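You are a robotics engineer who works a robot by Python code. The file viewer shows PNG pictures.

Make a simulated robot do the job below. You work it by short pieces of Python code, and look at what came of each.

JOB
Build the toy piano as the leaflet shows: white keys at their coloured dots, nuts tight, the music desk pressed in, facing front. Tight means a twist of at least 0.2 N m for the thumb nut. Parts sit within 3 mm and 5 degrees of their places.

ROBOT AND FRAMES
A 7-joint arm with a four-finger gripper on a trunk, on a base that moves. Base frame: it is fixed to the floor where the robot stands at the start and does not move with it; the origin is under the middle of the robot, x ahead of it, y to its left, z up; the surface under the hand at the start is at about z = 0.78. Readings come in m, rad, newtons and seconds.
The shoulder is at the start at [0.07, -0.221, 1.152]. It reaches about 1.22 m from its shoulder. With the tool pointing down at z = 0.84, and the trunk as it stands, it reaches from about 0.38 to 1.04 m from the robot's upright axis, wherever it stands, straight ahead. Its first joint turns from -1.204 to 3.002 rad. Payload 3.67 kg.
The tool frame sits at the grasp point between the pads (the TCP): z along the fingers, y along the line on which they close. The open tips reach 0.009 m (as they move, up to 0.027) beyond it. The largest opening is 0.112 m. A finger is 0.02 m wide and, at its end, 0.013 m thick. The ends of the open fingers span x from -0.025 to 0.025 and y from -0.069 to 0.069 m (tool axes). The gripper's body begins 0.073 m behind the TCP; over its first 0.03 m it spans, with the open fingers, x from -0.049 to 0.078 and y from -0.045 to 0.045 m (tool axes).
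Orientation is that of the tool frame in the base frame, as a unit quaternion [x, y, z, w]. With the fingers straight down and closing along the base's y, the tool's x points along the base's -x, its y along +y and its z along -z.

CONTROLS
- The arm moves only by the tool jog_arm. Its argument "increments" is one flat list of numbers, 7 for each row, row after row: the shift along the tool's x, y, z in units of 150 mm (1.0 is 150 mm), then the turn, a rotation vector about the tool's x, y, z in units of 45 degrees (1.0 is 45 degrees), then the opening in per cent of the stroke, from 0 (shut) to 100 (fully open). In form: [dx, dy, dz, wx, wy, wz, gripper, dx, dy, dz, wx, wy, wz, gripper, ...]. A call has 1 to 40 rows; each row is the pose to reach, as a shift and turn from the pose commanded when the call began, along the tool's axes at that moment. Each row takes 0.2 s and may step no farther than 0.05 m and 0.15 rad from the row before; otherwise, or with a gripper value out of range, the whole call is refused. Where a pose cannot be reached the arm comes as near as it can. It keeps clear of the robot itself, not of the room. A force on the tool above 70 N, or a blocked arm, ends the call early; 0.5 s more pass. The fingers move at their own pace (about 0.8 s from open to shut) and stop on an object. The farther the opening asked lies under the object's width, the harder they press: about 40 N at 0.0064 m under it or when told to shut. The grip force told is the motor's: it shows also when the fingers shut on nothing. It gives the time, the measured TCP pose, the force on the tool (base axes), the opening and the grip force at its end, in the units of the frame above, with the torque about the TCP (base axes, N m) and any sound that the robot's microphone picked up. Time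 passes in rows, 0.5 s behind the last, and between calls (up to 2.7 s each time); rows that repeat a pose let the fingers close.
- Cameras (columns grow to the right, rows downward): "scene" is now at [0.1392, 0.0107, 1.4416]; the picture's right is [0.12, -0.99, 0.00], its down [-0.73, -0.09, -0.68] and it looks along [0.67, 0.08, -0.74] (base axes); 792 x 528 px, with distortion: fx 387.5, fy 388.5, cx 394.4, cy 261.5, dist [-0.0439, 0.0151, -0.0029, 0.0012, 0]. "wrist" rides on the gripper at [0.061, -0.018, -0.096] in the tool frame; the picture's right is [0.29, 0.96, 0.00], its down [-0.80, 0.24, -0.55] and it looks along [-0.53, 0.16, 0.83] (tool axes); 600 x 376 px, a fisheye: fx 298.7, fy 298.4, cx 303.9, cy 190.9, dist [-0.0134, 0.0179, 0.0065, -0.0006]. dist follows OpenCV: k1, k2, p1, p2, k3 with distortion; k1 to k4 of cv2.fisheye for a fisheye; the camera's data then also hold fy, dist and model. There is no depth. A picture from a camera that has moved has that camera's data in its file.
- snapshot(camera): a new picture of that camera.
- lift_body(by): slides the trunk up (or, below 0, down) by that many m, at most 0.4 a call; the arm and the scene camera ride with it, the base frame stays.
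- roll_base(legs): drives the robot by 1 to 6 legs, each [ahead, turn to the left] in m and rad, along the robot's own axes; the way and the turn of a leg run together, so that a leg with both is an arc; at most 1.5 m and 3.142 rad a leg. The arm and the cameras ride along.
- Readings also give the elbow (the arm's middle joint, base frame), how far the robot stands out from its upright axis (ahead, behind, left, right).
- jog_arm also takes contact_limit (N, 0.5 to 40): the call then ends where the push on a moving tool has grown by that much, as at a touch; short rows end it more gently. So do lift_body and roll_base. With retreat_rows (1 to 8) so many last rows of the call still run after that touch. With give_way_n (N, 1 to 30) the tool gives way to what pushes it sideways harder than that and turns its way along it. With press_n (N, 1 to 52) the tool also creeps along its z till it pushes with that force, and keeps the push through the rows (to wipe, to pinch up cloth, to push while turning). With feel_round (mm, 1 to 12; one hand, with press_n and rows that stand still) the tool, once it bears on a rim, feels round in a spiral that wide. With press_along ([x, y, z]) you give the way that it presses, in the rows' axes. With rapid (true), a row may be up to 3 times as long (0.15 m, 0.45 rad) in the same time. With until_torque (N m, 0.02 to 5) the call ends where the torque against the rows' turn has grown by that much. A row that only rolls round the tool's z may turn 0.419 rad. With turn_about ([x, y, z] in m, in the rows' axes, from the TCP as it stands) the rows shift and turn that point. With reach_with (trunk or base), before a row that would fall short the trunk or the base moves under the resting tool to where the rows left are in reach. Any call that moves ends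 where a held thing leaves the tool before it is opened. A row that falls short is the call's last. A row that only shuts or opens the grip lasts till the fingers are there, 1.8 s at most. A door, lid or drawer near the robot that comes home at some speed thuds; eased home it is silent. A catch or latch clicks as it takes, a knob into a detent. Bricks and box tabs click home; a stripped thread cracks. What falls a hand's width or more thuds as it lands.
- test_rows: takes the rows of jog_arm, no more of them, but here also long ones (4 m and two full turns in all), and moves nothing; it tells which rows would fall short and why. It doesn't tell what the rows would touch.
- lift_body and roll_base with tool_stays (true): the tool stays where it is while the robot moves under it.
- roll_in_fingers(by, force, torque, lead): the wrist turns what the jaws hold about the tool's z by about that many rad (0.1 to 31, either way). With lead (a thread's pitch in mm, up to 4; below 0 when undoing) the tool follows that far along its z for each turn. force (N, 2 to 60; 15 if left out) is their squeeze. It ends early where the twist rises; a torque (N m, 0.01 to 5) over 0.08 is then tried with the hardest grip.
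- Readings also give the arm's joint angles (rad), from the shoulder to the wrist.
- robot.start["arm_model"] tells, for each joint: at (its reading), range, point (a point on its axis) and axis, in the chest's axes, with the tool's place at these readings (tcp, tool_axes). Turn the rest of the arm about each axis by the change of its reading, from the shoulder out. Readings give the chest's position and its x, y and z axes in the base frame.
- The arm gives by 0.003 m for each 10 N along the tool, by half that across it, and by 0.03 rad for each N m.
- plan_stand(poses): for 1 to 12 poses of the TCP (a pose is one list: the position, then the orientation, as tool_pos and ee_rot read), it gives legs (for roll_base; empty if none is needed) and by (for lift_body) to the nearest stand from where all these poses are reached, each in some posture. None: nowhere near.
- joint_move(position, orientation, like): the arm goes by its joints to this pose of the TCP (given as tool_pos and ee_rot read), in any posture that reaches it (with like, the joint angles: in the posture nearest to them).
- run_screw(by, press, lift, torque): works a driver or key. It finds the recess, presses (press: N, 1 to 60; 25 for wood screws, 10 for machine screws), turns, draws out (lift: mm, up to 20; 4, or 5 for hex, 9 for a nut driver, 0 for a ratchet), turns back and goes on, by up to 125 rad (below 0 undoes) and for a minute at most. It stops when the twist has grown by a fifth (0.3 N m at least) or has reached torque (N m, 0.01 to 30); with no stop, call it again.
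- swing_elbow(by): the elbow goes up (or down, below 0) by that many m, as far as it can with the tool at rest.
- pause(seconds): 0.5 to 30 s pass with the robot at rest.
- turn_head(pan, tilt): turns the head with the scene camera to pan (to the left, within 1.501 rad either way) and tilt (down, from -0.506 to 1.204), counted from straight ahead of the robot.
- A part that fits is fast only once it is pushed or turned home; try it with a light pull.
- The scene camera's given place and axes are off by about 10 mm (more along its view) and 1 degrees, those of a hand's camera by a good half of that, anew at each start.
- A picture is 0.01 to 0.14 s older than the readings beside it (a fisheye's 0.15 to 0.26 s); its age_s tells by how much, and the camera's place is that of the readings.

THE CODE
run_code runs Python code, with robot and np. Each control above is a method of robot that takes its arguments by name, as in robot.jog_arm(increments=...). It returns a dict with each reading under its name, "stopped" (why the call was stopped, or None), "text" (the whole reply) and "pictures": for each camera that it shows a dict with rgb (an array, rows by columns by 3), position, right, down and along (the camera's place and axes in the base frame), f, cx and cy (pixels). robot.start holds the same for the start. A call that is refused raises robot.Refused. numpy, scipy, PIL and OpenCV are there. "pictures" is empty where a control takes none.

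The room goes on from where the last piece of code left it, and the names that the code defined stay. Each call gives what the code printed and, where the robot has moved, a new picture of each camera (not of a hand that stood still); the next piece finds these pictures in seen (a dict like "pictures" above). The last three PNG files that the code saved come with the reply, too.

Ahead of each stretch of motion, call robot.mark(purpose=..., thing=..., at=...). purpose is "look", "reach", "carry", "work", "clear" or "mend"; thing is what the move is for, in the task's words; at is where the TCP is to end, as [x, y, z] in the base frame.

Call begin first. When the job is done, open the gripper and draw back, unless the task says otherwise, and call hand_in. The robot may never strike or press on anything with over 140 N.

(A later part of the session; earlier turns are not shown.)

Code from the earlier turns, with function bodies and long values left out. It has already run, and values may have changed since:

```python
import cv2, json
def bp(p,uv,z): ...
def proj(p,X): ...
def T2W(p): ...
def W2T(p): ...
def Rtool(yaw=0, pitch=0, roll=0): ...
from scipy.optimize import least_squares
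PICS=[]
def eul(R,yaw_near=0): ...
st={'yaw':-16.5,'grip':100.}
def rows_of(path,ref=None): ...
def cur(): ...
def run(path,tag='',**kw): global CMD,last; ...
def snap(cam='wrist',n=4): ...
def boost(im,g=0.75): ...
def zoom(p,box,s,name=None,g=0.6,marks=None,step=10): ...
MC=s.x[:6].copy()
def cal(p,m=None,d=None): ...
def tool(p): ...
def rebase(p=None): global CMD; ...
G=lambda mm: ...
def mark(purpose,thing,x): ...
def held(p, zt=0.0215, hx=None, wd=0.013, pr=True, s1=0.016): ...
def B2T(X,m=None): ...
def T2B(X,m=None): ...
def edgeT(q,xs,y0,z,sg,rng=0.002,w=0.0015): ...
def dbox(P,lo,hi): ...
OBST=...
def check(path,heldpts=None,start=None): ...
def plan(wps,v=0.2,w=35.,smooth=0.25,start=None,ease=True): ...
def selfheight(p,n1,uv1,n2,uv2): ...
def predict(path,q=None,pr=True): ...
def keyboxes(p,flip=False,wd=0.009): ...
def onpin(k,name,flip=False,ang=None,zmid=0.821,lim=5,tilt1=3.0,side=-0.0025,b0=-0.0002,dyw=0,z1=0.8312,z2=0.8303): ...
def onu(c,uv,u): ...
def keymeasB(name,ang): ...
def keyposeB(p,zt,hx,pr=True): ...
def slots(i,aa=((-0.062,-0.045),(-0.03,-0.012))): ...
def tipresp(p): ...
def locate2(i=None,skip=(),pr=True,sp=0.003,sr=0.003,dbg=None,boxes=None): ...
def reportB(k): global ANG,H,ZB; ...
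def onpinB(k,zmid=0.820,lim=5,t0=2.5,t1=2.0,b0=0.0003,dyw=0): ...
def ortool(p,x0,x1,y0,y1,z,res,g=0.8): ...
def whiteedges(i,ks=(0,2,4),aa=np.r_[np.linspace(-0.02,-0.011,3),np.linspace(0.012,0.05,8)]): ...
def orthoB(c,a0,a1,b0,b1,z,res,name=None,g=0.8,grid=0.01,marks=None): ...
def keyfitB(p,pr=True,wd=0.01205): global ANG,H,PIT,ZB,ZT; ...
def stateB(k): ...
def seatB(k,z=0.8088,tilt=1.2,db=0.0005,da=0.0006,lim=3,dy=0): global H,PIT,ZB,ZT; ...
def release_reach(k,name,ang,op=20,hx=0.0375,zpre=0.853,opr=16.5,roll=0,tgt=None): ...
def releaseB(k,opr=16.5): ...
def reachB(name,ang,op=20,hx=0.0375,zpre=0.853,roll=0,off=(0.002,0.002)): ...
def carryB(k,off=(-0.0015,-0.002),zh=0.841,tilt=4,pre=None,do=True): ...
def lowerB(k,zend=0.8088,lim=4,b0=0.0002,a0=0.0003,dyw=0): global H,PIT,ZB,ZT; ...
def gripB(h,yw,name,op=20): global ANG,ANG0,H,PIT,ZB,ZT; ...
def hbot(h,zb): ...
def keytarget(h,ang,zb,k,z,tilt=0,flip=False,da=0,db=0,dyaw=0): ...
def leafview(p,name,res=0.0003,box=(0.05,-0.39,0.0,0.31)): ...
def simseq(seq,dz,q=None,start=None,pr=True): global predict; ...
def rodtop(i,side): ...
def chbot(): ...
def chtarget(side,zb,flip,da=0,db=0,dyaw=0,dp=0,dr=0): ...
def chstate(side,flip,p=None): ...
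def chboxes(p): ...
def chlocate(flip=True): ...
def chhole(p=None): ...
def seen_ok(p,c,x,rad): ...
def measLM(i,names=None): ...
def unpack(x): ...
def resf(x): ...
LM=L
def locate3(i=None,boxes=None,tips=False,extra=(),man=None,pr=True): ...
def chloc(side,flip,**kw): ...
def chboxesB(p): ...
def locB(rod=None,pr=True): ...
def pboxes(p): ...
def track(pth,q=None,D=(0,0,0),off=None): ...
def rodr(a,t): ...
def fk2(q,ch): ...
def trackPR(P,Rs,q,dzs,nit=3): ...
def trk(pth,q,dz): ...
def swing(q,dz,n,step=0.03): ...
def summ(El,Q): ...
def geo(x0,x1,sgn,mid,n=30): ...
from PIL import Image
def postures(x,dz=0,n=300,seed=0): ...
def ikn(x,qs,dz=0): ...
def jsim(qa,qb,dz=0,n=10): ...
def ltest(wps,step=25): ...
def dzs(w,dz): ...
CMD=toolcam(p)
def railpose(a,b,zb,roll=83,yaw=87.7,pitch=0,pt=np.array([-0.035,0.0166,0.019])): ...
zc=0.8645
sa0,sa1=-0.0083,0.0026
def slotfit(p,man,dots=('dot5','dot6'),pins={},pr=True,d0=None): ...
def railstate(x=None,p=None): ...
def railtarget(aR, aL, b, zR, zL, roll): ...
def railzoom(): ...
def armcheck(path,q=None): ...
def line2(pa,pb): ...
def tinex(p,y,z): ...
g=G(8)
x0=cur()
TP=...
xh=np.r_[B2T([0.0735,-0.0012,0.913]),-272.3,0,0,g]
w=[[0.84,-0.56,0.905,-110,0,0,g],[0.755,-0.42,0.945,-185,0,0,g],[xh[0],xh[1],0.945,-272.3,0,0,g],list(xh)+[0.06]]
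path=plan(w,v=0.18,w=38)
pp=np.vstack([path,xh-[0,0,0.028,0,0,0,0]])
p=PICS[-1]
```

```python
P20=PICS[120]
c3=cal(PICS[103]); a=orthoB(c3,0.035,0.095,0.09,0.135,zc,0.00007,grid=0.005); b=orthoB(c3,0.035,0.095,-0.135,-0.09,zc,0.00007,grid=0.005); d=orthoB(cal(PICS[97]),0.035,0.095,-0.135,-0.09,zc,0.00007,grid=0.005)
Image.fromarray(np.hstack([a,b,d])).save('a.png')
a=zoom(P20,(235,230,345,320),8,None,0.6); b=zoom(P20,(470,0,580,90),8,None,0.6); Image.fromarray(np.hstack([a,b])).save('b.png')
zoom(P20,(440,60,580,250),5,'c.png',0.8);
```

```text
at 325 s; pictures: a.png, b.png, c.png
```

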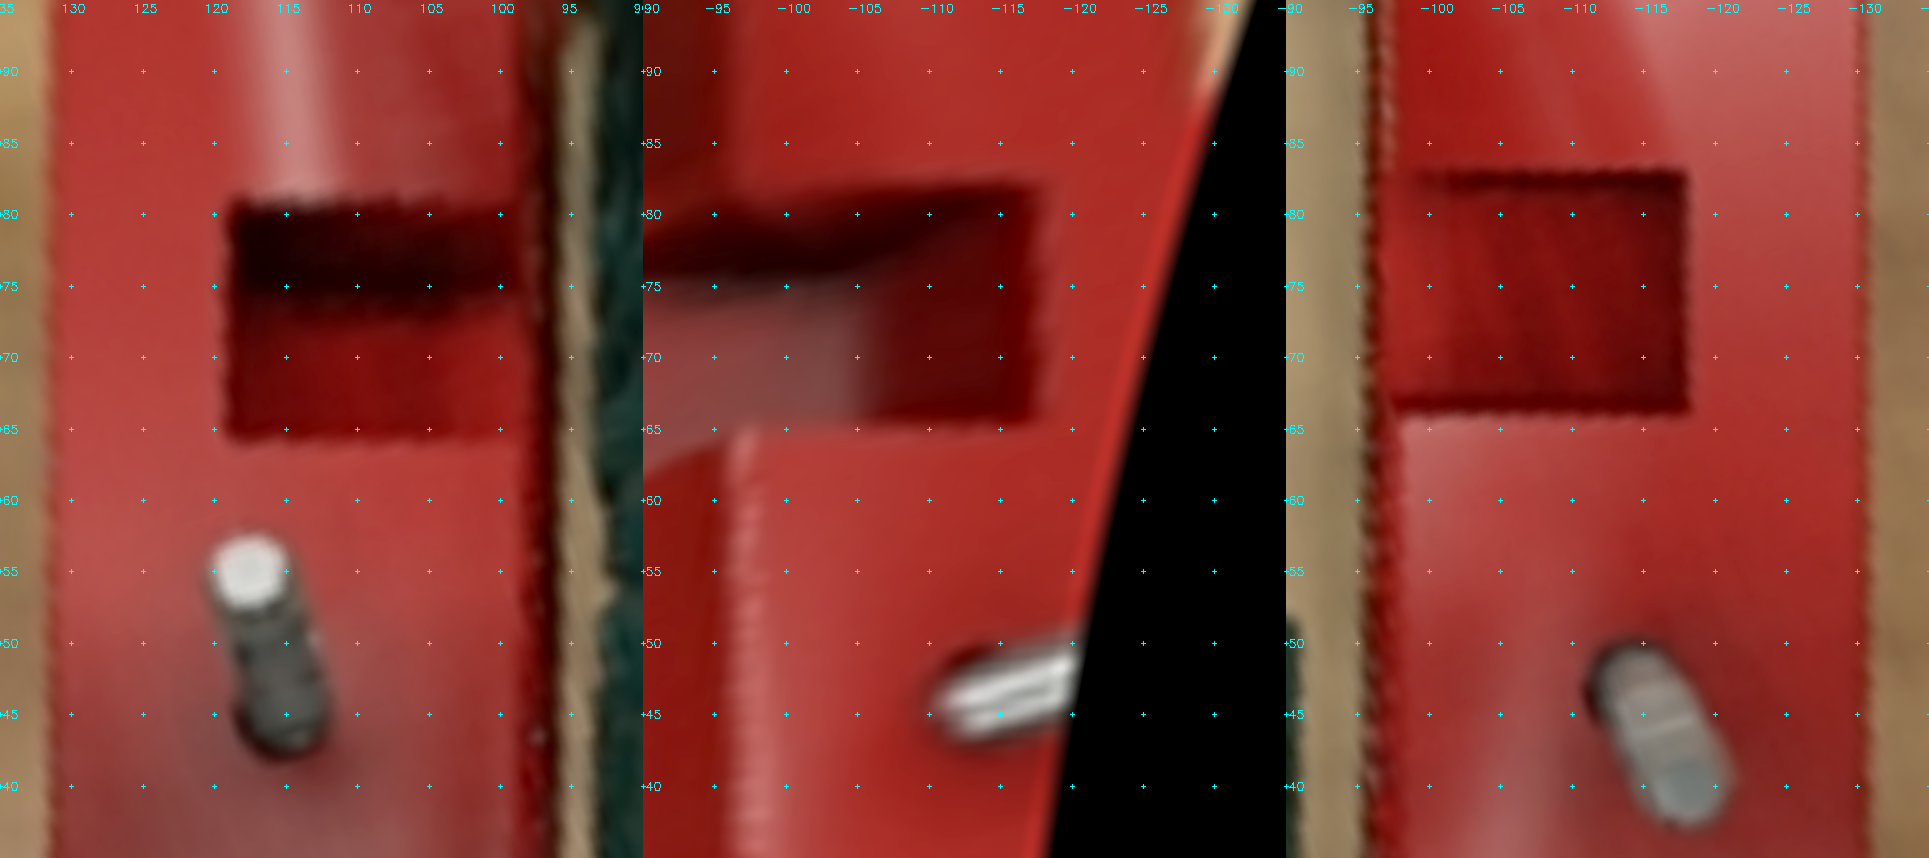

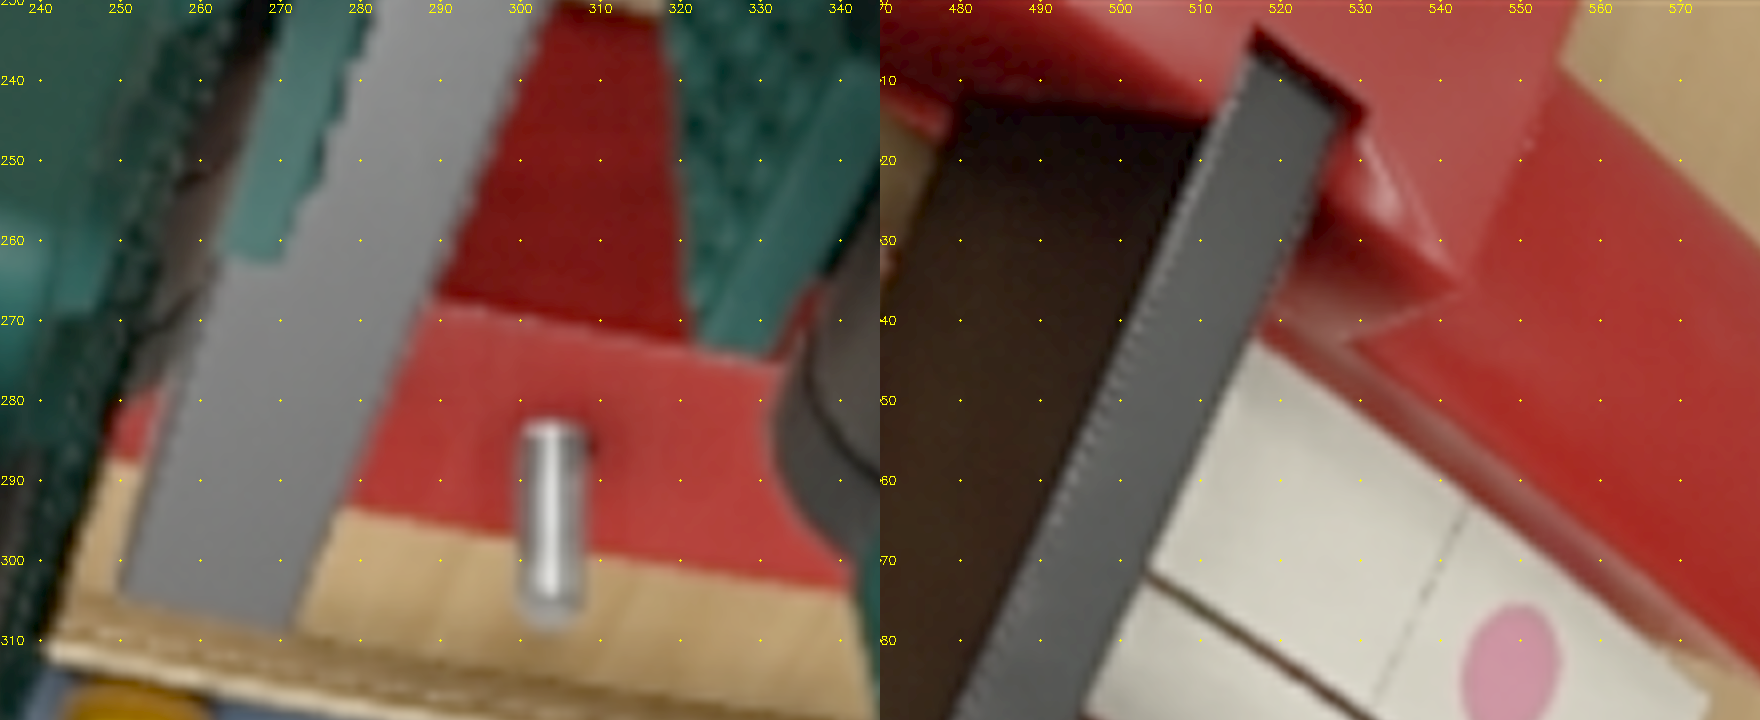

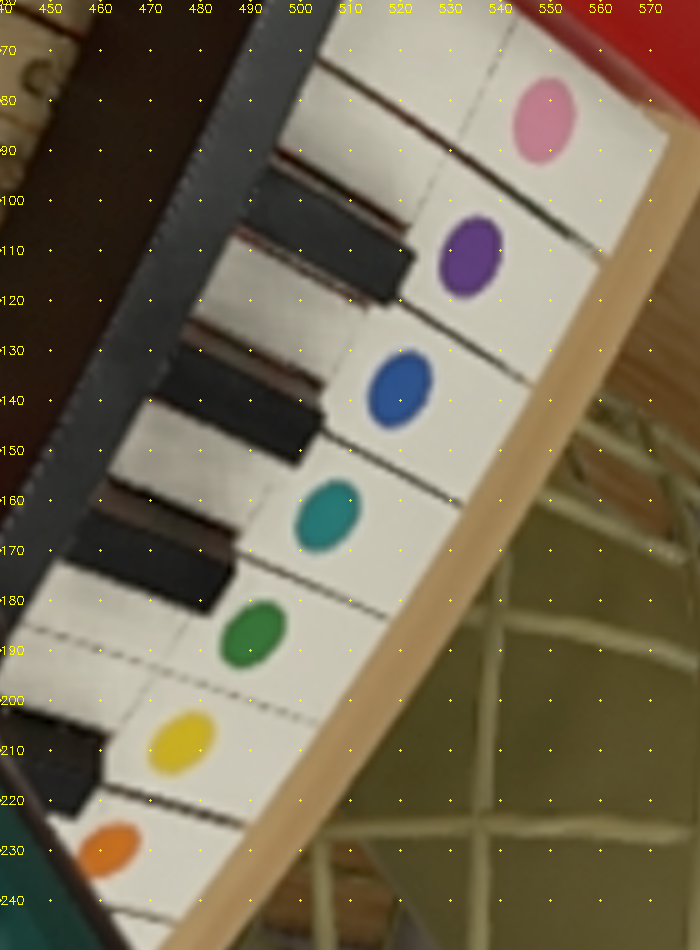

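```python
def genfit(p,pts,lines=(),pr=True,sr=0.004):
    # pts: (name, X_B, uv, sigma); lines: (uv, axis, value, z, sigma_mm) -> back-projected point has that B coordinate
    Xw=T2W(B2T(np.array([a[1] for a in pts],float))); U=np.array([a[2] for a in pts],float); S=np.array([a[3] for a in pts])[:,None]
    def f(d):
        c=cal(p,MC,d); r=[((proj(c,Xw)-U)/S).ravel(),d[:3]/0.006,d[3:]/sr]
        for uv,ax,val,z,sg in lines: r.append([(T2B(W2T(bp(c,[uv],z)))[0,ax]-val)*1e3/sg])
        return np.concatenate(r)
    r=least_squares(f,np.zeros(6),x_scale=1e-3,loss='soft_l1'); p['d']=r.x; e=proj(cal(p),Xw)-U; t,R=tool(p)
    if pr: print({a[0]:e_.round(1).tolist() for a,e_ in zip(pts,e)},'lines',np.round(r.fun[2*len(pts)+6:],1),'\n true',W2T(t).round(4),'B',T2B(W2T(t)).round(4),eul(R,st['yaw']).round(2),'d',(W2T(p['d'][:3])*1e3).round(1),np.degrees(W2T(p['d'][3:])).round(2))
def dotpts(p,guess,sg=0.5):
    out=[]; im=p['rgb'].astype(float)
    for k,uv in guess.items():
        x,y=map(int,np.round(uv)); w=im[y-14:y+15,x-14:x+15]; col=w[13:16,13:16].mean((0,1)); dist=np.linalg.norm(w-col,axis=2)
        bgd=np.median(dist[dist>np.percentile(dist,50)]); m=(dist<0.5*bgd).astype(np.uint8); n,lab=cv2.connectedComponents(m); m=lab==lab[14,14]
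        md=cv2.dilate(m.astype(np.uint8),np.ones((3,3)))>0; wt=np.clip(1-dist/bgd,0,1)*md; Y,X=np.mgrid[-14:15,-14:15]
        out.append(('dot%d'%k,T2B(LM['dot%d'%k]),(x+(wt*X).sum()/wt.sum(),y+(wt*Y).sum()/wt.sum()),sg))
    return out
dp=dotpts(P20,{7:(549,84),6:(534,111),5:(520,138),4:(505.5,163),3:(490.5,187),2:(476,208.5),1:(462,230)}); print([np.round(a[2],1) for a in dp])
genfit(P20,dp+[('rodLtop',(0.0459,0.1148,0.8838),(303.6,306),0.5),('rodLbase',(0.0459,0.1148,zc),(304.4,285.3),0.5),('Rbo',(sa1,-0.105,zc),(517,3.3),0.5),('Rfo',(sa0,-0.105,zc),(531.2,13.6),0.5)],
   [((292,267.7),1,0.098,zc,0.4),((320,273.3),1,0.098,zc,0.4),((280,293.7),1,0.1315,zc,0.4),((338,303.7),1,0.1315,zc,0.4)])
q=held(P20)
for z in(0.023,0.025,0.027):
    e=edgeT(q,[0.065,0.055,0.045,0.035,-0.075,-0.09,-0.105],0.008,z,1,0.002); e2=edgeT(q,[0.065,0.055,0.045,0.035,-0.095,-0.105],-0.008,z,-1,0.002)
    print(z,(e[:,1]*1e3).round(2),(e2[:,1]*1e3).round(2),'end',(bp(q,[(249.8,305),(271,308.6)],z)*1e3).round(1).tolist())
```

```text
[array([548.8,  83.9]), array([534.1, 111.4]), array([519.9, 137.8]), array([505.5, 163.2]), array([490.5, 186.9]), array([476.3, 208.6]), array([461.4, 230.1])]
{'dot7': [0.3, 1.2], 'dot6': [0.8, -0.5], 'dot5': [-0.7, 0.3], 'dot4': [-0.1, 0.2], 'dot3': [-0.3, 0.2], 'dot2': [-0.1, 0.1], 'dot1': [-0.1, -0.1], 'rodLtop': [0.7, 0.4], 'rodLbase': [0.1, -0.2], 'Rbo': [-0.2, -0.5], 'Rfo': [-0.1, -0.1]} lines [ 0.6  0.7 -0.4 -0.3] 
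 true [ 0.7516 -0.2181  0.9125] B [ 0.0762 -0.0004  0.9125] [-272.09    0.49    0.22] d [ 3.  -0.4 -0.1] [0.32 0.09 0.07]
0.023 [6.85 7.65 7.6  7.6  7.2  7.1  7.1 ] [-7.05 -7.1  -7.1  -7.15 -8.55 -8.75] end [[-116.0, -7.7, 23.0], [-115.3, 6.7, 23.0]]
0.025 [7.3  8.15 8.1  8.1  7.7  7.65 7.6 ] [-6.85 -6.85 -6.85 -6.9  -8.3  -8.6 ] end [[-119.1, -7.5, 25.0], [-118.3, 7.2, 25.0]]
0.027 [7.8  8.65 8.6  8.6  8.4  8.05 8.  ] [-6.6  -6.6  -6.65 -6.65 -8.1  -8.4 ] end [[-122.1, -7.3, 27.0], [-121.4, 7.7, 27.0]]
at 325 s; pictures: none, as the robot has not moved
```

```python
TC=np.array([[0.1125,0.0003,0.0395],[-0.122,-0.0004,0.0395]])   # middles of the bar's bottom ends: right, left
def tinestate(x=None,p=None):
    if x is None: t,R=tool(PICS[-1] if p is None else p)
    else: t,R=T2W(x[:3]),Rtool(*x[3:6])
    B=T2B(W2T(TC@R.T+t)); print('right end',(B[0]*1e3).round(1),'left end',(B[1]*1e3).round(1)); return B
def tinetarget(aR,aL,b,zR,zL,roll=1.0):
    def f(y):
        B=T2B(W2T(TC@Rtool(y[3],y[4],roll).T+T2W(y[:3]))); return np.array([B[0,0]-aR,B[1,0]-aL,B[:,1].mean()-b,B[0,2]-zR,B[1,2]-zL])*1e3
    y=least_squares(f,cur()[:5],x_scale=[1e-3,1e-3,1e-3,1,1]).x; return np.r_[y,roll]
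rebase(P20); tinestate(p=P20); x=tinetarget(0.0735,0.0735,0,0.8665,0.8665); print(x.round(4))
x1=x.copy(); x1[2]+=0.003
path=plan([list(x1)+[g],list(x)+[g,0.01]],v=0.02,smooth=0.12); mark('carry','tine bar',x); run(path,'tine low')
def tinezoom():
    p=PICS[-1]; a=zoom(p,(235,240,345,330),8,None,0.6); b=zoom(p,(475,0,585,90),8,None,0.6); Image.fromarray(np.hstack([a,b])).save('b.png'); zoom(p,(440,60,580,250),5,'c.png',0.8)
tinezoom()
```

```text
right end [  76.4 -112.5  872. ] left end [ 76.2 122.  874. ]
[   0.7481   -0.2223    0.906  -272.1316   -0.003     1.    ]
stopped: None | t 325.8 | T [ 0.7446 -0.2231  0.9047] | F [-0.2, -0.3, -3.8] M [-0.04, -0.01, -0.03] | w 0.0161 33.7
  q [2.089, 0.3, -0.117, 1.979, 2.499, 0.084, 2.183] elbowT [ 0.662 -0.235  1.6  ] []
  # 121 cam-derived T [ 0.7444 -0.2219  0.9051] [-272.12   -0.23    0.97] | minus cmd mm [-3.7  0.4 -0.9] read-cmd [-3.5 -0.7 -1.3]
at 326 s; pictures: scene, wrist, b.png, c.png
```

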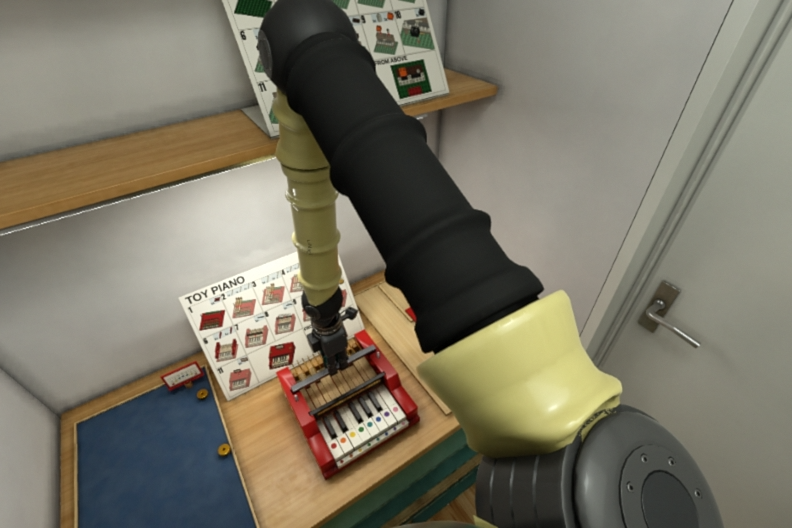

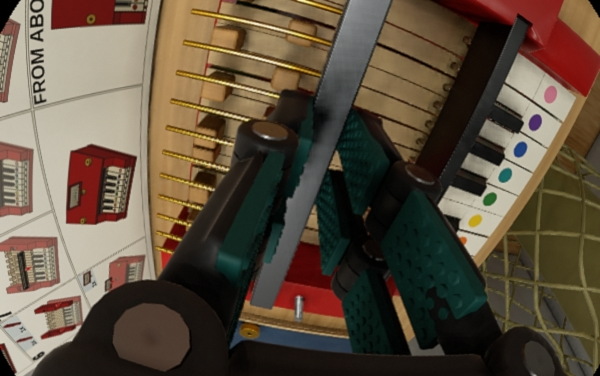

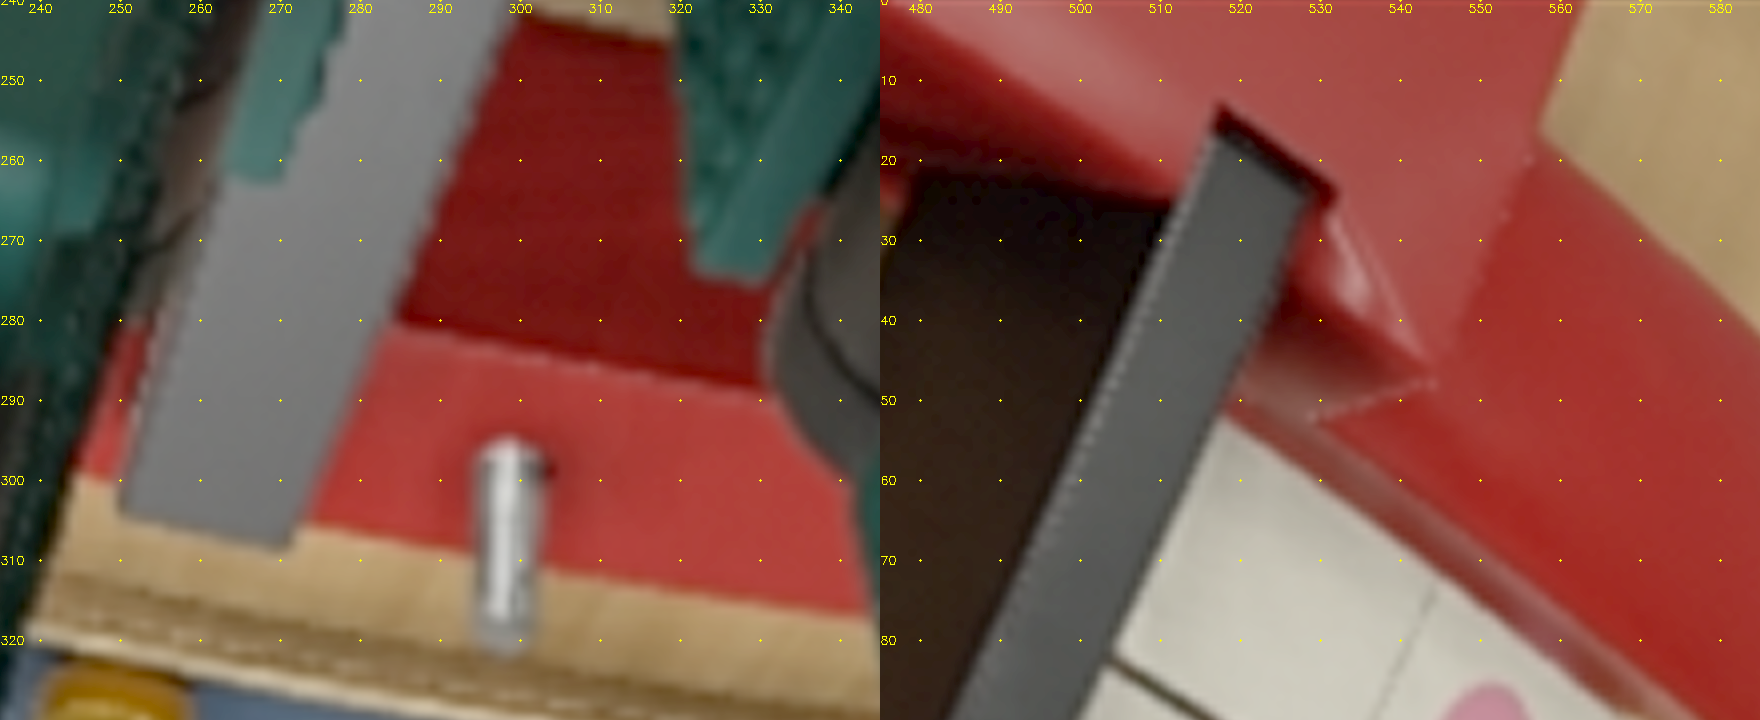

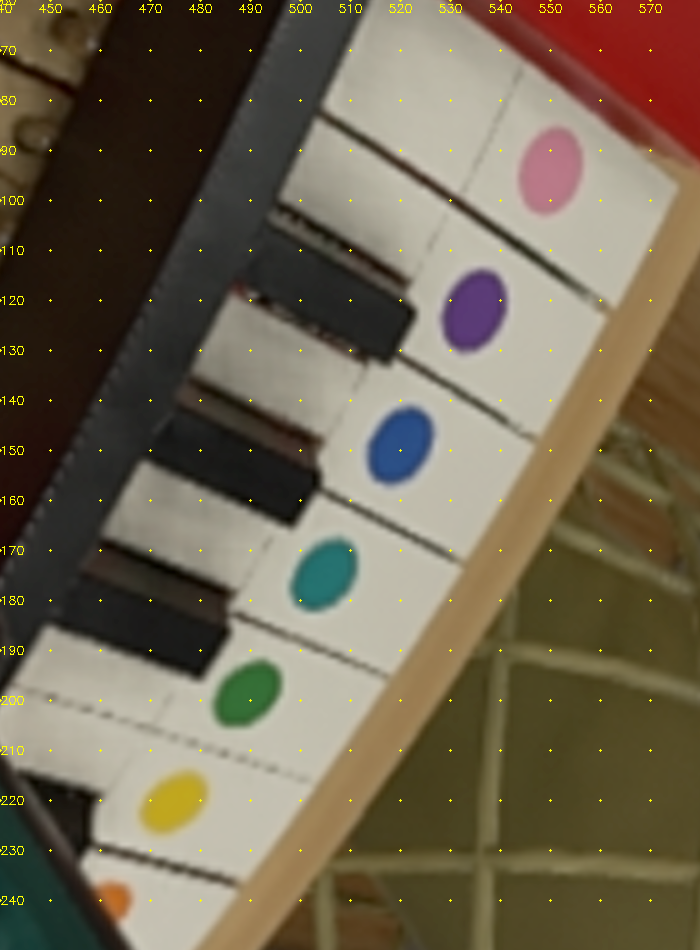

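```python
P21=PICS[121]
dp=dotpts(P21,{7:(550,94),6:(535,122),5:(520,149),4:(505,175),3:(489,198.5),2:(475,220)})
genfit(P21,dp+[('rodLtop',(0.0459,0.1148,0.8838),(297.7,319.7),0.5),('rodLbase',(0.0459,0.1148,zc),(298.6,297.7),0.5),('Rbo',(sa1,-0.105,zc),(517.6,12.6),0.5),('Rfo',(sa0,-0.105,zc),(532.4,23.6),0.5)],
   [((286,280.8),1,0.098,zc,0.4),((328,288.3),1,0.098,zc,0.4),((274,305.8),1,0.1315,zc,0.4),((340,316.8),1,0.1315,zc,0.4)])
tinestate(p=P21); c=cal(P21)
# bar's far end on planes of given height
for z in(0.876,0.878,0.88): print(z,(T2B(W2T(bp(c,[(249.8,304.7),(271,308.6)],z)))*1e3).round(1).tolist())
```

```text
{'dot7': [0.2, 1.1], 'dot6': [0.7, -0.5], 'dot5': [-0.8, 0.3], 'dot4': [-0.0, 0.1], 'dot3': [-0.3, 0.1], 'dot2': [-0.3, 0.0], 'rodLtop': [0.5, -0.2], 'rodLbase': [0.3, 0.0], 'Rbo': [-0.1, -0.3], 'Rfo': [-0.1, -0.3]} lines [ 0.5 -1.4  0.5 -0.6] 
 true [ 0.7489 -0.2238  0.9058] B [ 0.0736 -0.0062  0.9058] [-272.     -0.02    0.78] d [ 4.5 -1.9  0.8] [0.22 0.19 0.13]
right end [  74.5 -118.7  866.4] left end [ 73.9 115.8 866.3]
0.876 [[80.3, 119.9, 876.0], [65.0, 119.2, 876.0]]
0.878 [[80.6, 116.9, 878.0], [65.5, 116.2, 878.0]]
0.88 [[80.8, 113.9, 880.0], [66.0, 113.1, 880.0]]
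at 326 s; pictures: none, as the robot has not moved
```

```python
rebase(P21); TC[:,1]+=0.0003
xa=tinetarget(0.0735,0.0735,0,0.8662,0.8662,0.8); xb=tinetarget(0.0735,0.0735,0,0.8505,0.8505,0.8); print(cur().round(4),xa.round(4))
zs=[0,0,0.0015,0.003,0.0045,0.007,0.010,0.0125,0.0145,0.016]
path=np.array([np.r_[xa-[0,0,dz,0,0,0],g] for dz in zs]); mark('carry','tine bar',path[-1]); run(path,'tine in',contact_limit=2.5)
p=PICS[-1]; p['d']=P21['d'].copy(); tinestate(p=p); tinezoom()
```

```text
[   0.7489   -0.2238    0.9058 -271.9952   -0.0173    0.7766    7.1301] [   0.7485   -0.2223    0.9057 -272.1315   -0.0024    0.8   ]
stopped: stopped in row 8: the force on the tool changed by as much as was asked; the commanded pose now lies on the row's line, as far along as the tool got | t 327.8 | T [ 0.7449 -0.2202  0.8994] | F [0.7, 0.8, -3.4] M [-0.07, 0.01, 0.02] | w 0.0161 33.2
  q [2.075, 0.291, -0.117, 1.974, 2.505, 0.073, 2.192] elbowT [ 0.665 -0.232  1.593] []
time_s: 327.8
tool_pos: [0.7768, 0.0004, 0.8994]
ee_rot: [0.788, -0.615, 0.008, -0.005]
force: [0.7, 0.8, -3.4]
moment: [-0.07, 0.01, 0.02]
gripper_width: 0.0161
gripper_force: 33.2
joint angles: [2.075, 0.291, -0.117, 1.974, 2.505, 0.073, 2.192]
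elbow: [0.7031, -0.0332, 1.5926]
joints allow a turn about the tool's z of: [1.047, -5.76]
trunk travel left (down, up): [-0.836, 0.004]
robot x, y, heading: [0.0612, 0.0179, 0.54]
stands out: [0.657, 0.28, 0.3, 0.472]
chest position: [0.0637, 0.0175, 1.3885]
chest axes: [[0.8561, 0.5169, -0.0004], [-0.5169, 0.8561, 0.0006], [0.0006, -0.0003, 1.0]]
head pan, tilt: [-0.852, 0.7]
stopped in row 8: the force on the tool changed by as much as was asked; the commanded pose now lies on the row's line, as far along as the tool got
  # 122 cam-derived T [ 0.7446 -0.2194  0.8998] [-272.42   -0.44    1.07] | minus cmd mm [0. 0. 0.] read-cmd [ 0.3 -0.8 -0.4]
right end [  73.8 -116.4  861.5] left end [ 74.4 118.1 860.6]
at 328 s; pictures: scene, wrist, b.png, c.png
```

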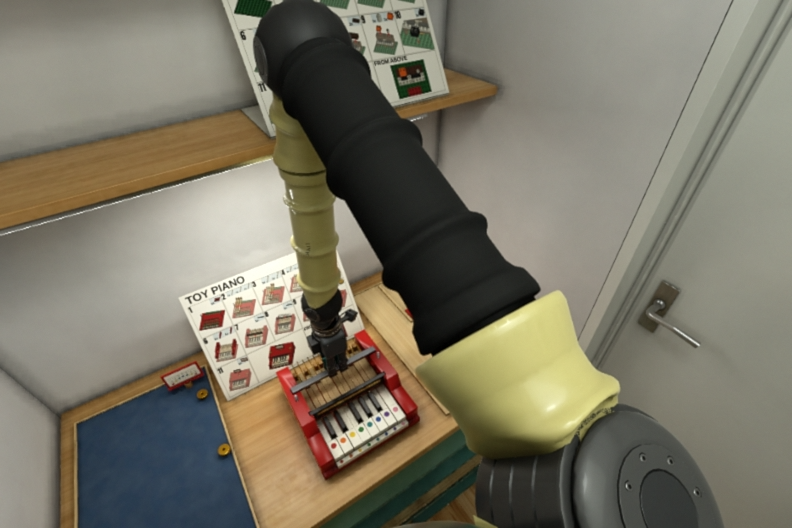

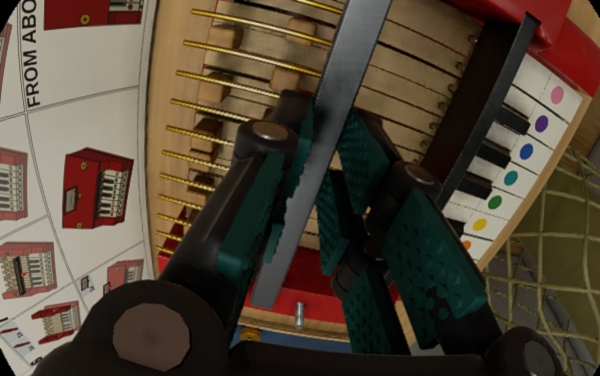

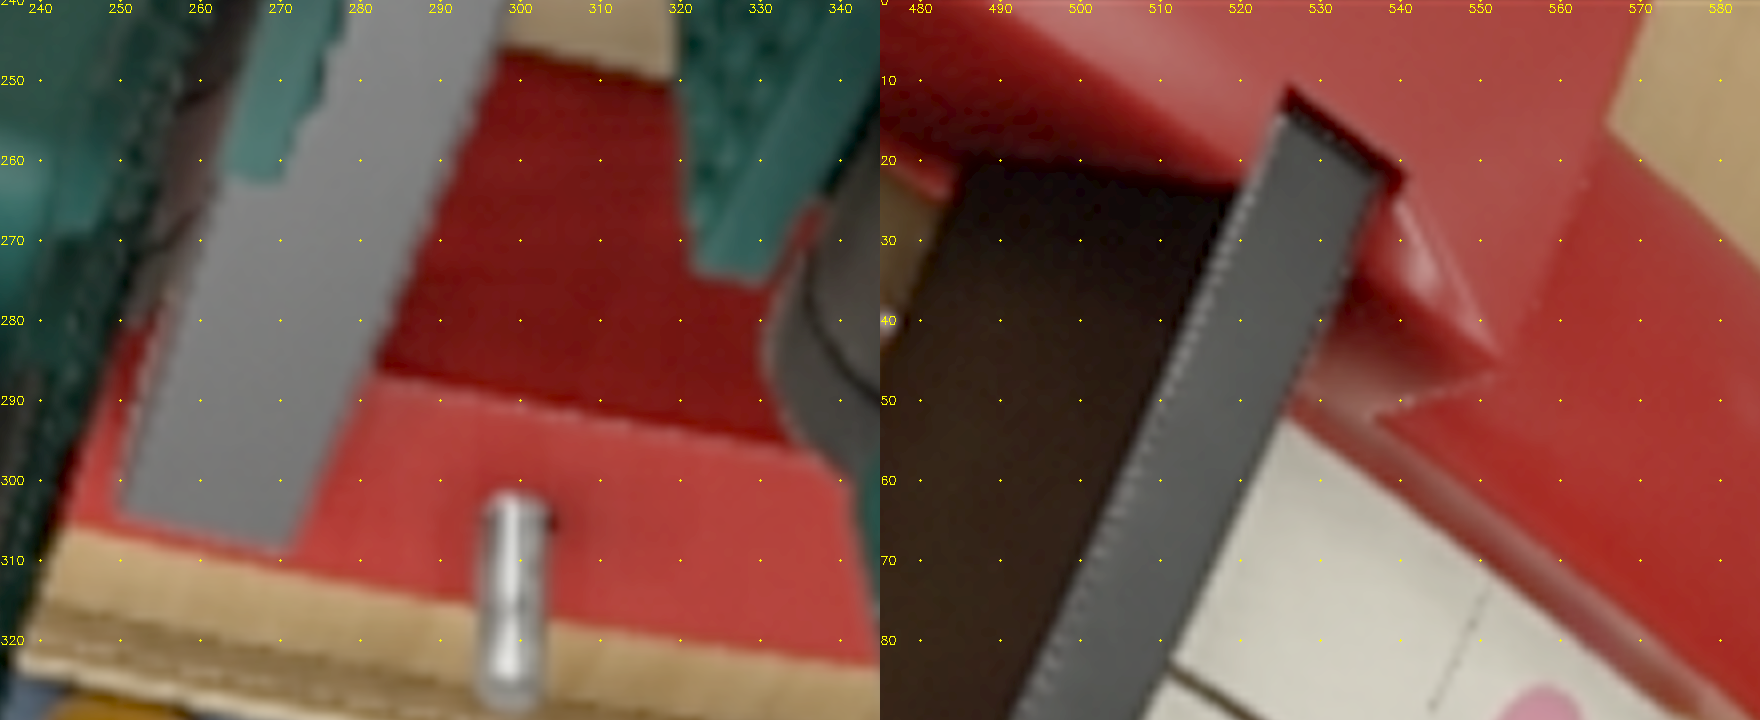

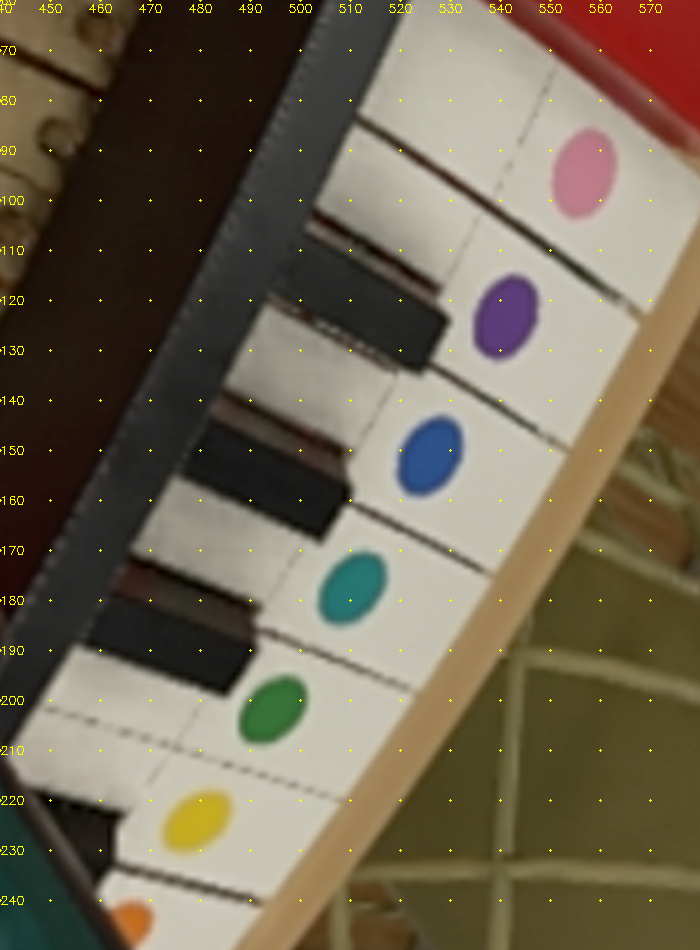

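```python
P22=PICS[122]
dp=dotpts(P22,{7:(557,95),6:(541,123),5:(526,151),4:(510.5,177.5),3:(494.5,202),2:(479.5,224)})
genfit(P22,dp+[('rodLtop',(0.0459,0.1148,0.8838),(298.3,326.3),0.5),('rodLbase',(0.0459,0.1148,zc),(299.6,304.2),0.5),('Rbo',(sa1,-0.105,zc),(526,10.6),0.5),('Rfo',(sa0,-0.105,zc),(541,22),0.5)],
   [((284,287),1,0.098,zc,0.4),((330,295),1,0.098,zc,0.4),((274,312),1,0.1315,zc,0.4),((340,322.8),1,0.1315,zc,0.4)])
tinestate(p=P22); c=cal(P22)
for z in(0.870,0.872,0.874): print(z,(T2B(W2T(bp(c,[(249.8,304.7),(271,308.6)],z)))*1e3).round(1).tolist())
S7=snap('scene',6); zoom(S7,(265,320,425,430),10,'a.png',0.8,step=0);
```

```text
{'dot7': [0.1, 1.4], 'dot6': [0.7, -0.4], 'dot5': [-0.8, 0.3], 'dot4': [-0.1, 0.2], 'dot3': [-0.4, 0.2], 'dot2': [-0.2, -0.0], 'rodLtop': [0.8, 0.4], 'rodLbase': [0.3, -0.0], 'Rbo': [-0.1, -0.5], 'Rfo': [-0.1, -0.4]} lines [ 1.1 -0.8  0.3 -0.2] 
 true [ 0.7488 -0.2227  0.8995] B [ 0.0735 -0.0051  0.8995] [-272.25   -0.1     0.97] d [ 4.2 -3.3 -0.3] [0.35 0.08 0.17]
right end [  73.7 -117.7  860.2] left end [ 74.2 116.8 859.8]
0.87 [[80.9, 120.3, 870.0], [65.7, 119.5, 870.0]]
0.872 [[81.1, 117.3, 872.0], [66.1, 116.5, 872.0]]
0.874 [[81.3, 114.3, 874.0], [66.6, 113.5, 874.0]]
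at 328 s; pictures: a.png
```

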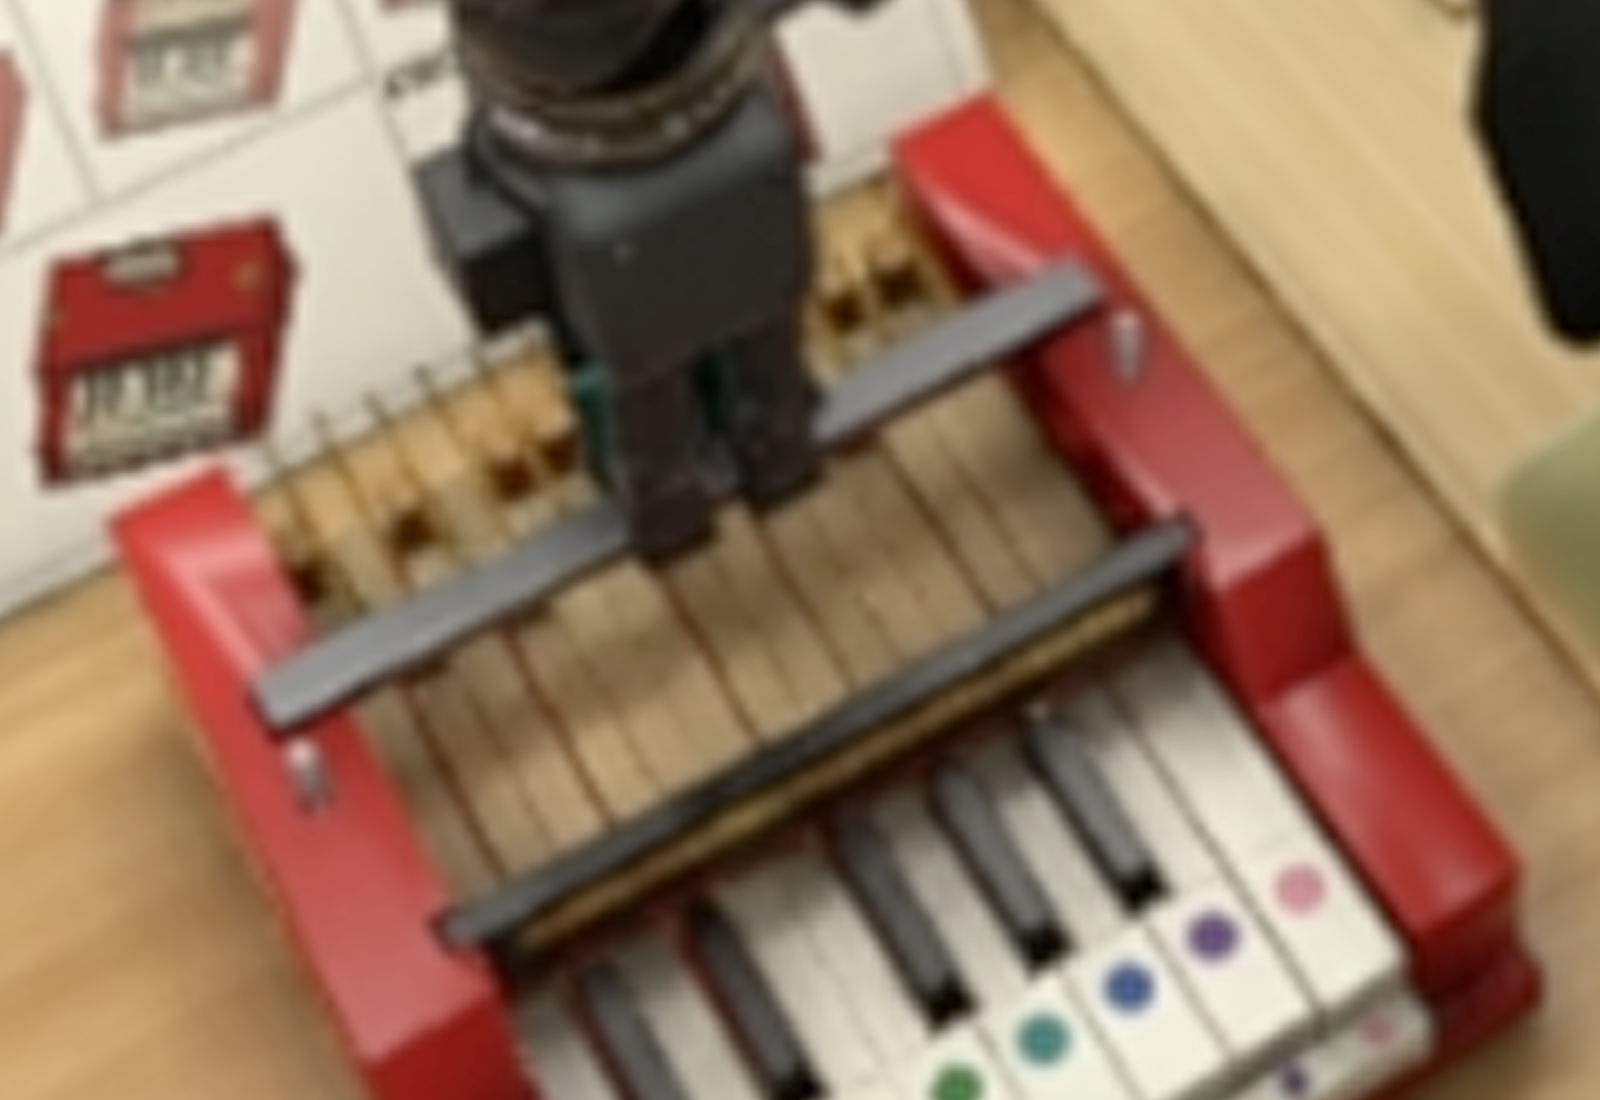

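```python
rebase(P22); xa=tinetarget(0.0735,0.0735,0,0.860,0.860,0.5); print(cur().round(4),xa.round(4))
zs=[0,0.0015,0.003,0.0045,0.006,0.0075,0.009,0.0105]
path=np.array([np.r_[xa-[0,0,dz,0,0,0],g] for dz in zs]); mark('carry','tine bar',path[-1]); run(path,'tine in2',contact_limit=6)
p=PICS[-1]; p['d']=P22['d'].copy(); tinestate(p=p); tinezoom()
```

```text
[   0.7488   -0.2227    0.8995 -272.2534   -0.0961    0.9672    7.1301] [   0.7487   -0.2224    0.8995 -272.1315   -0.0015    0.5   ]
stopped: stopped in row 8: the force on the tool changed by as much as was asked; the commanded pose now lies on the row's line, as far along as the tool got | t 330.4 | T [ 0.7457 -0.2202  0.89  ] | F [1.0, -0.5, -2.4] M [0.05, -0.01, 0.06] | w 0.0161 33.4
  q [2.058, 0.302, -0.108, 1.96, 2.501, 0.077, 2.19] elbowT [ 0.671 -0.232  1.587] []
time_s: 330.4
tool_pos: [0.7775, 0.0006, 0.89]
ee_rot: [0.789, -0.615, 0.006, -0.003]
force: [1.0, -0.5, -2.4]
moment: [0.05, -0.01, 0.06]
gripper_width: 0.0161
gripper_force: 33.4
joint angles: [2.058, 0.302, -0.108, 1.96, 2.501, 0.077, 2.19]
elbow: [0.7098, -0.0322, 1.587]
joints allow a turn about the tool's z of: [1.047, -5.76]
trunk travel left (down, up): [-0.836, 0.004]
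robot x, y, heading: [0.0612, 0.0179, 0.54]
stands out: [0.658, 0.28, 0.3, 0.473]
chest position: [0.0637, 0.0174, 1.3884]
chest axes: [[0.8561, 0.5169, -0.0002], [-0.5169, 0.8561, 0.0006], [0.0005, -0.0004, 1.0]]
head pan, tilt: [-0.852, 0.7]
stopped in row 8: the force on the tool changed by as much as was asked; the commanded pose now lies on the row's line, as far along as the tool got
  # 123 cam-derived T [ 0.7455 -0.219   0.8898] [-272.45   -0.16    0.67] | minus cmd mm [0. 0. 0.] read-cmd [ 0.1 -1.3  0.2]
right end [  74.3 -117.   849.7] left end [ 74.9 117.5 850.4]
at 330 s; pictures: scene, wrist, b.png, c.png
```

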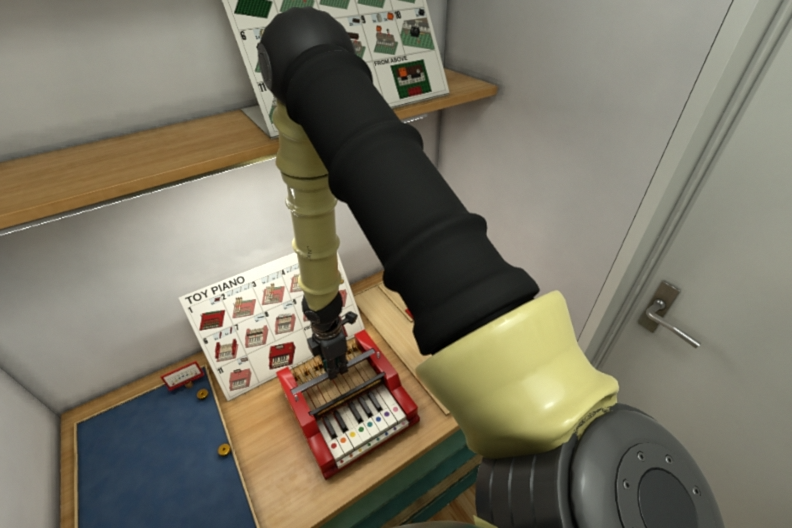

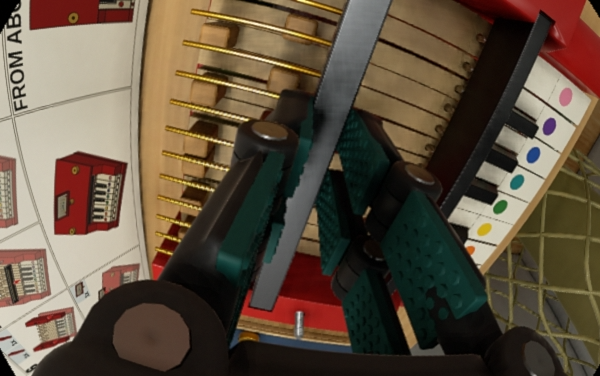

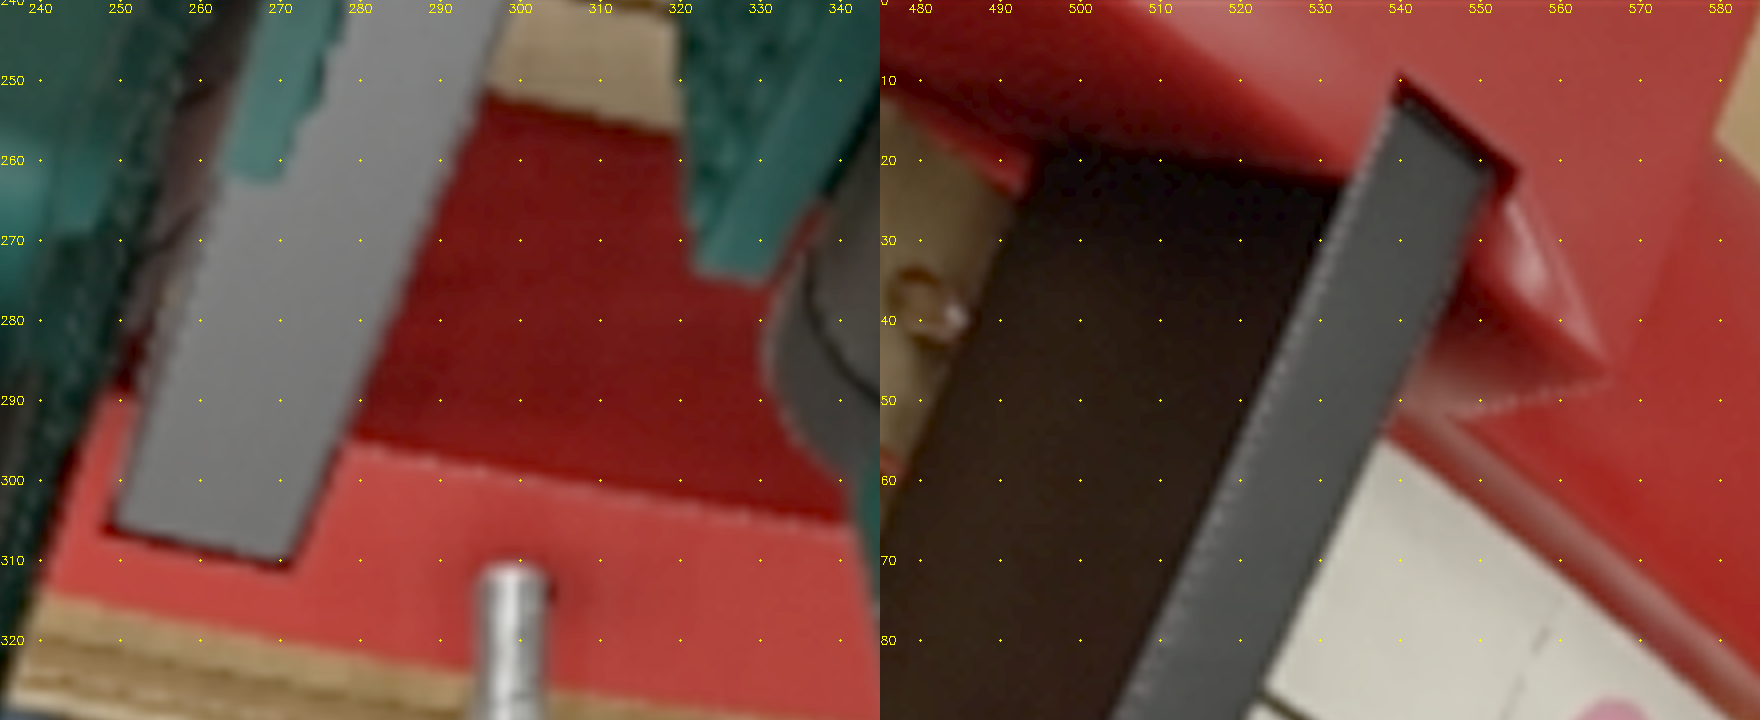

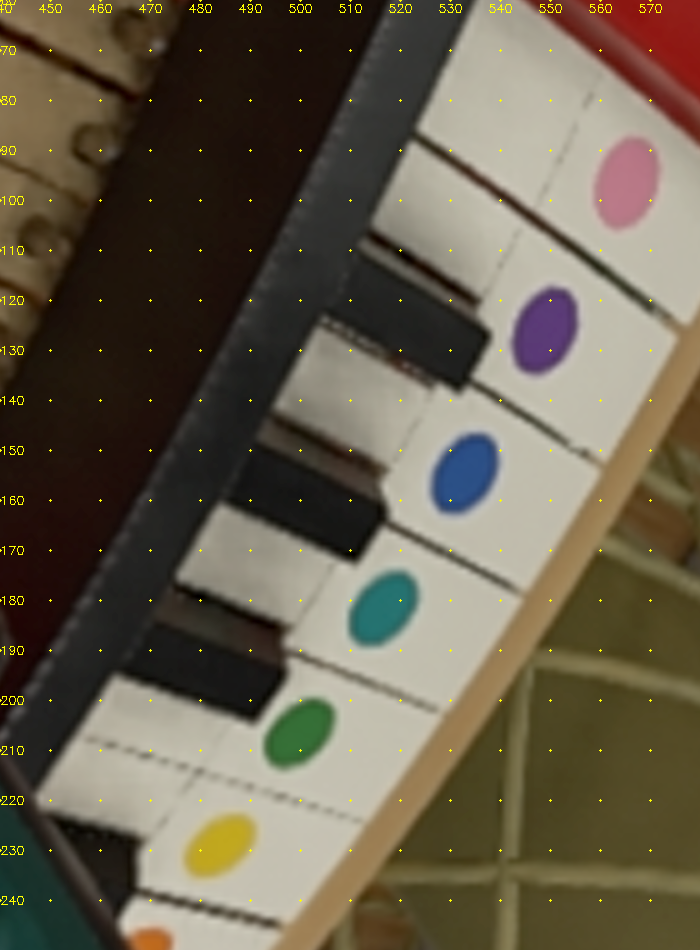

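```python
P23=PICS[123]; P23['d']=np.r_[T2W([0.004,-0.003,0]),P22['d'][3:]]; rebase(P23); g=G(30)
x0=cur(); x0[6]=G(24); x1=x0.copy(); x1[2]+=0.012; x1[6]=G(27); x2=np.r_[B2T([0.064,0,0.925]),-272.3,0,0,g]
path=np.vstack([x0,plan([list(x1),list(x2)],v=0.06,smooth=0.15,start=x0)]); check(path); mark('clear','tine bar',x2); run(path,'tine done')
p=PICS[-1]; Image.fromarray(boost(p['rgb'],0.7)).resize((1500,940),Image.LANCZOS).save('a.png')
S7=snap('scene',6); zoom(S7,(265,320,425,430),10,'b.png',0.8,step=0);
```

```text
rows 7 clearance mm: {'hand-keys': (38, 0.9), 'hand-hammers': (18, 0.9)}
stopped: None | t 332.6 | T [ 0.7355 -0.2165  0.9246] | F [0.5, 0.1, 0.1] M [-0.02, 0.02, 0.04] | w 0.0293 0.1
  q [2.129, 0.291, -0.115, 2.016, 2.501, 0.106, 2.196] elbowT [ 0.655 -0.234  1.619] []
  # 124 cam-derived T [ 0.7331 -0.214   0.9241] [-272.37   -0.46    0.04] | minus cmd mm [-6.4  3.2 -0.9] read-cmd [-4.   0.7 -0.4]
at 333 s; pictures: scene, wrist, a.png, b.png
```

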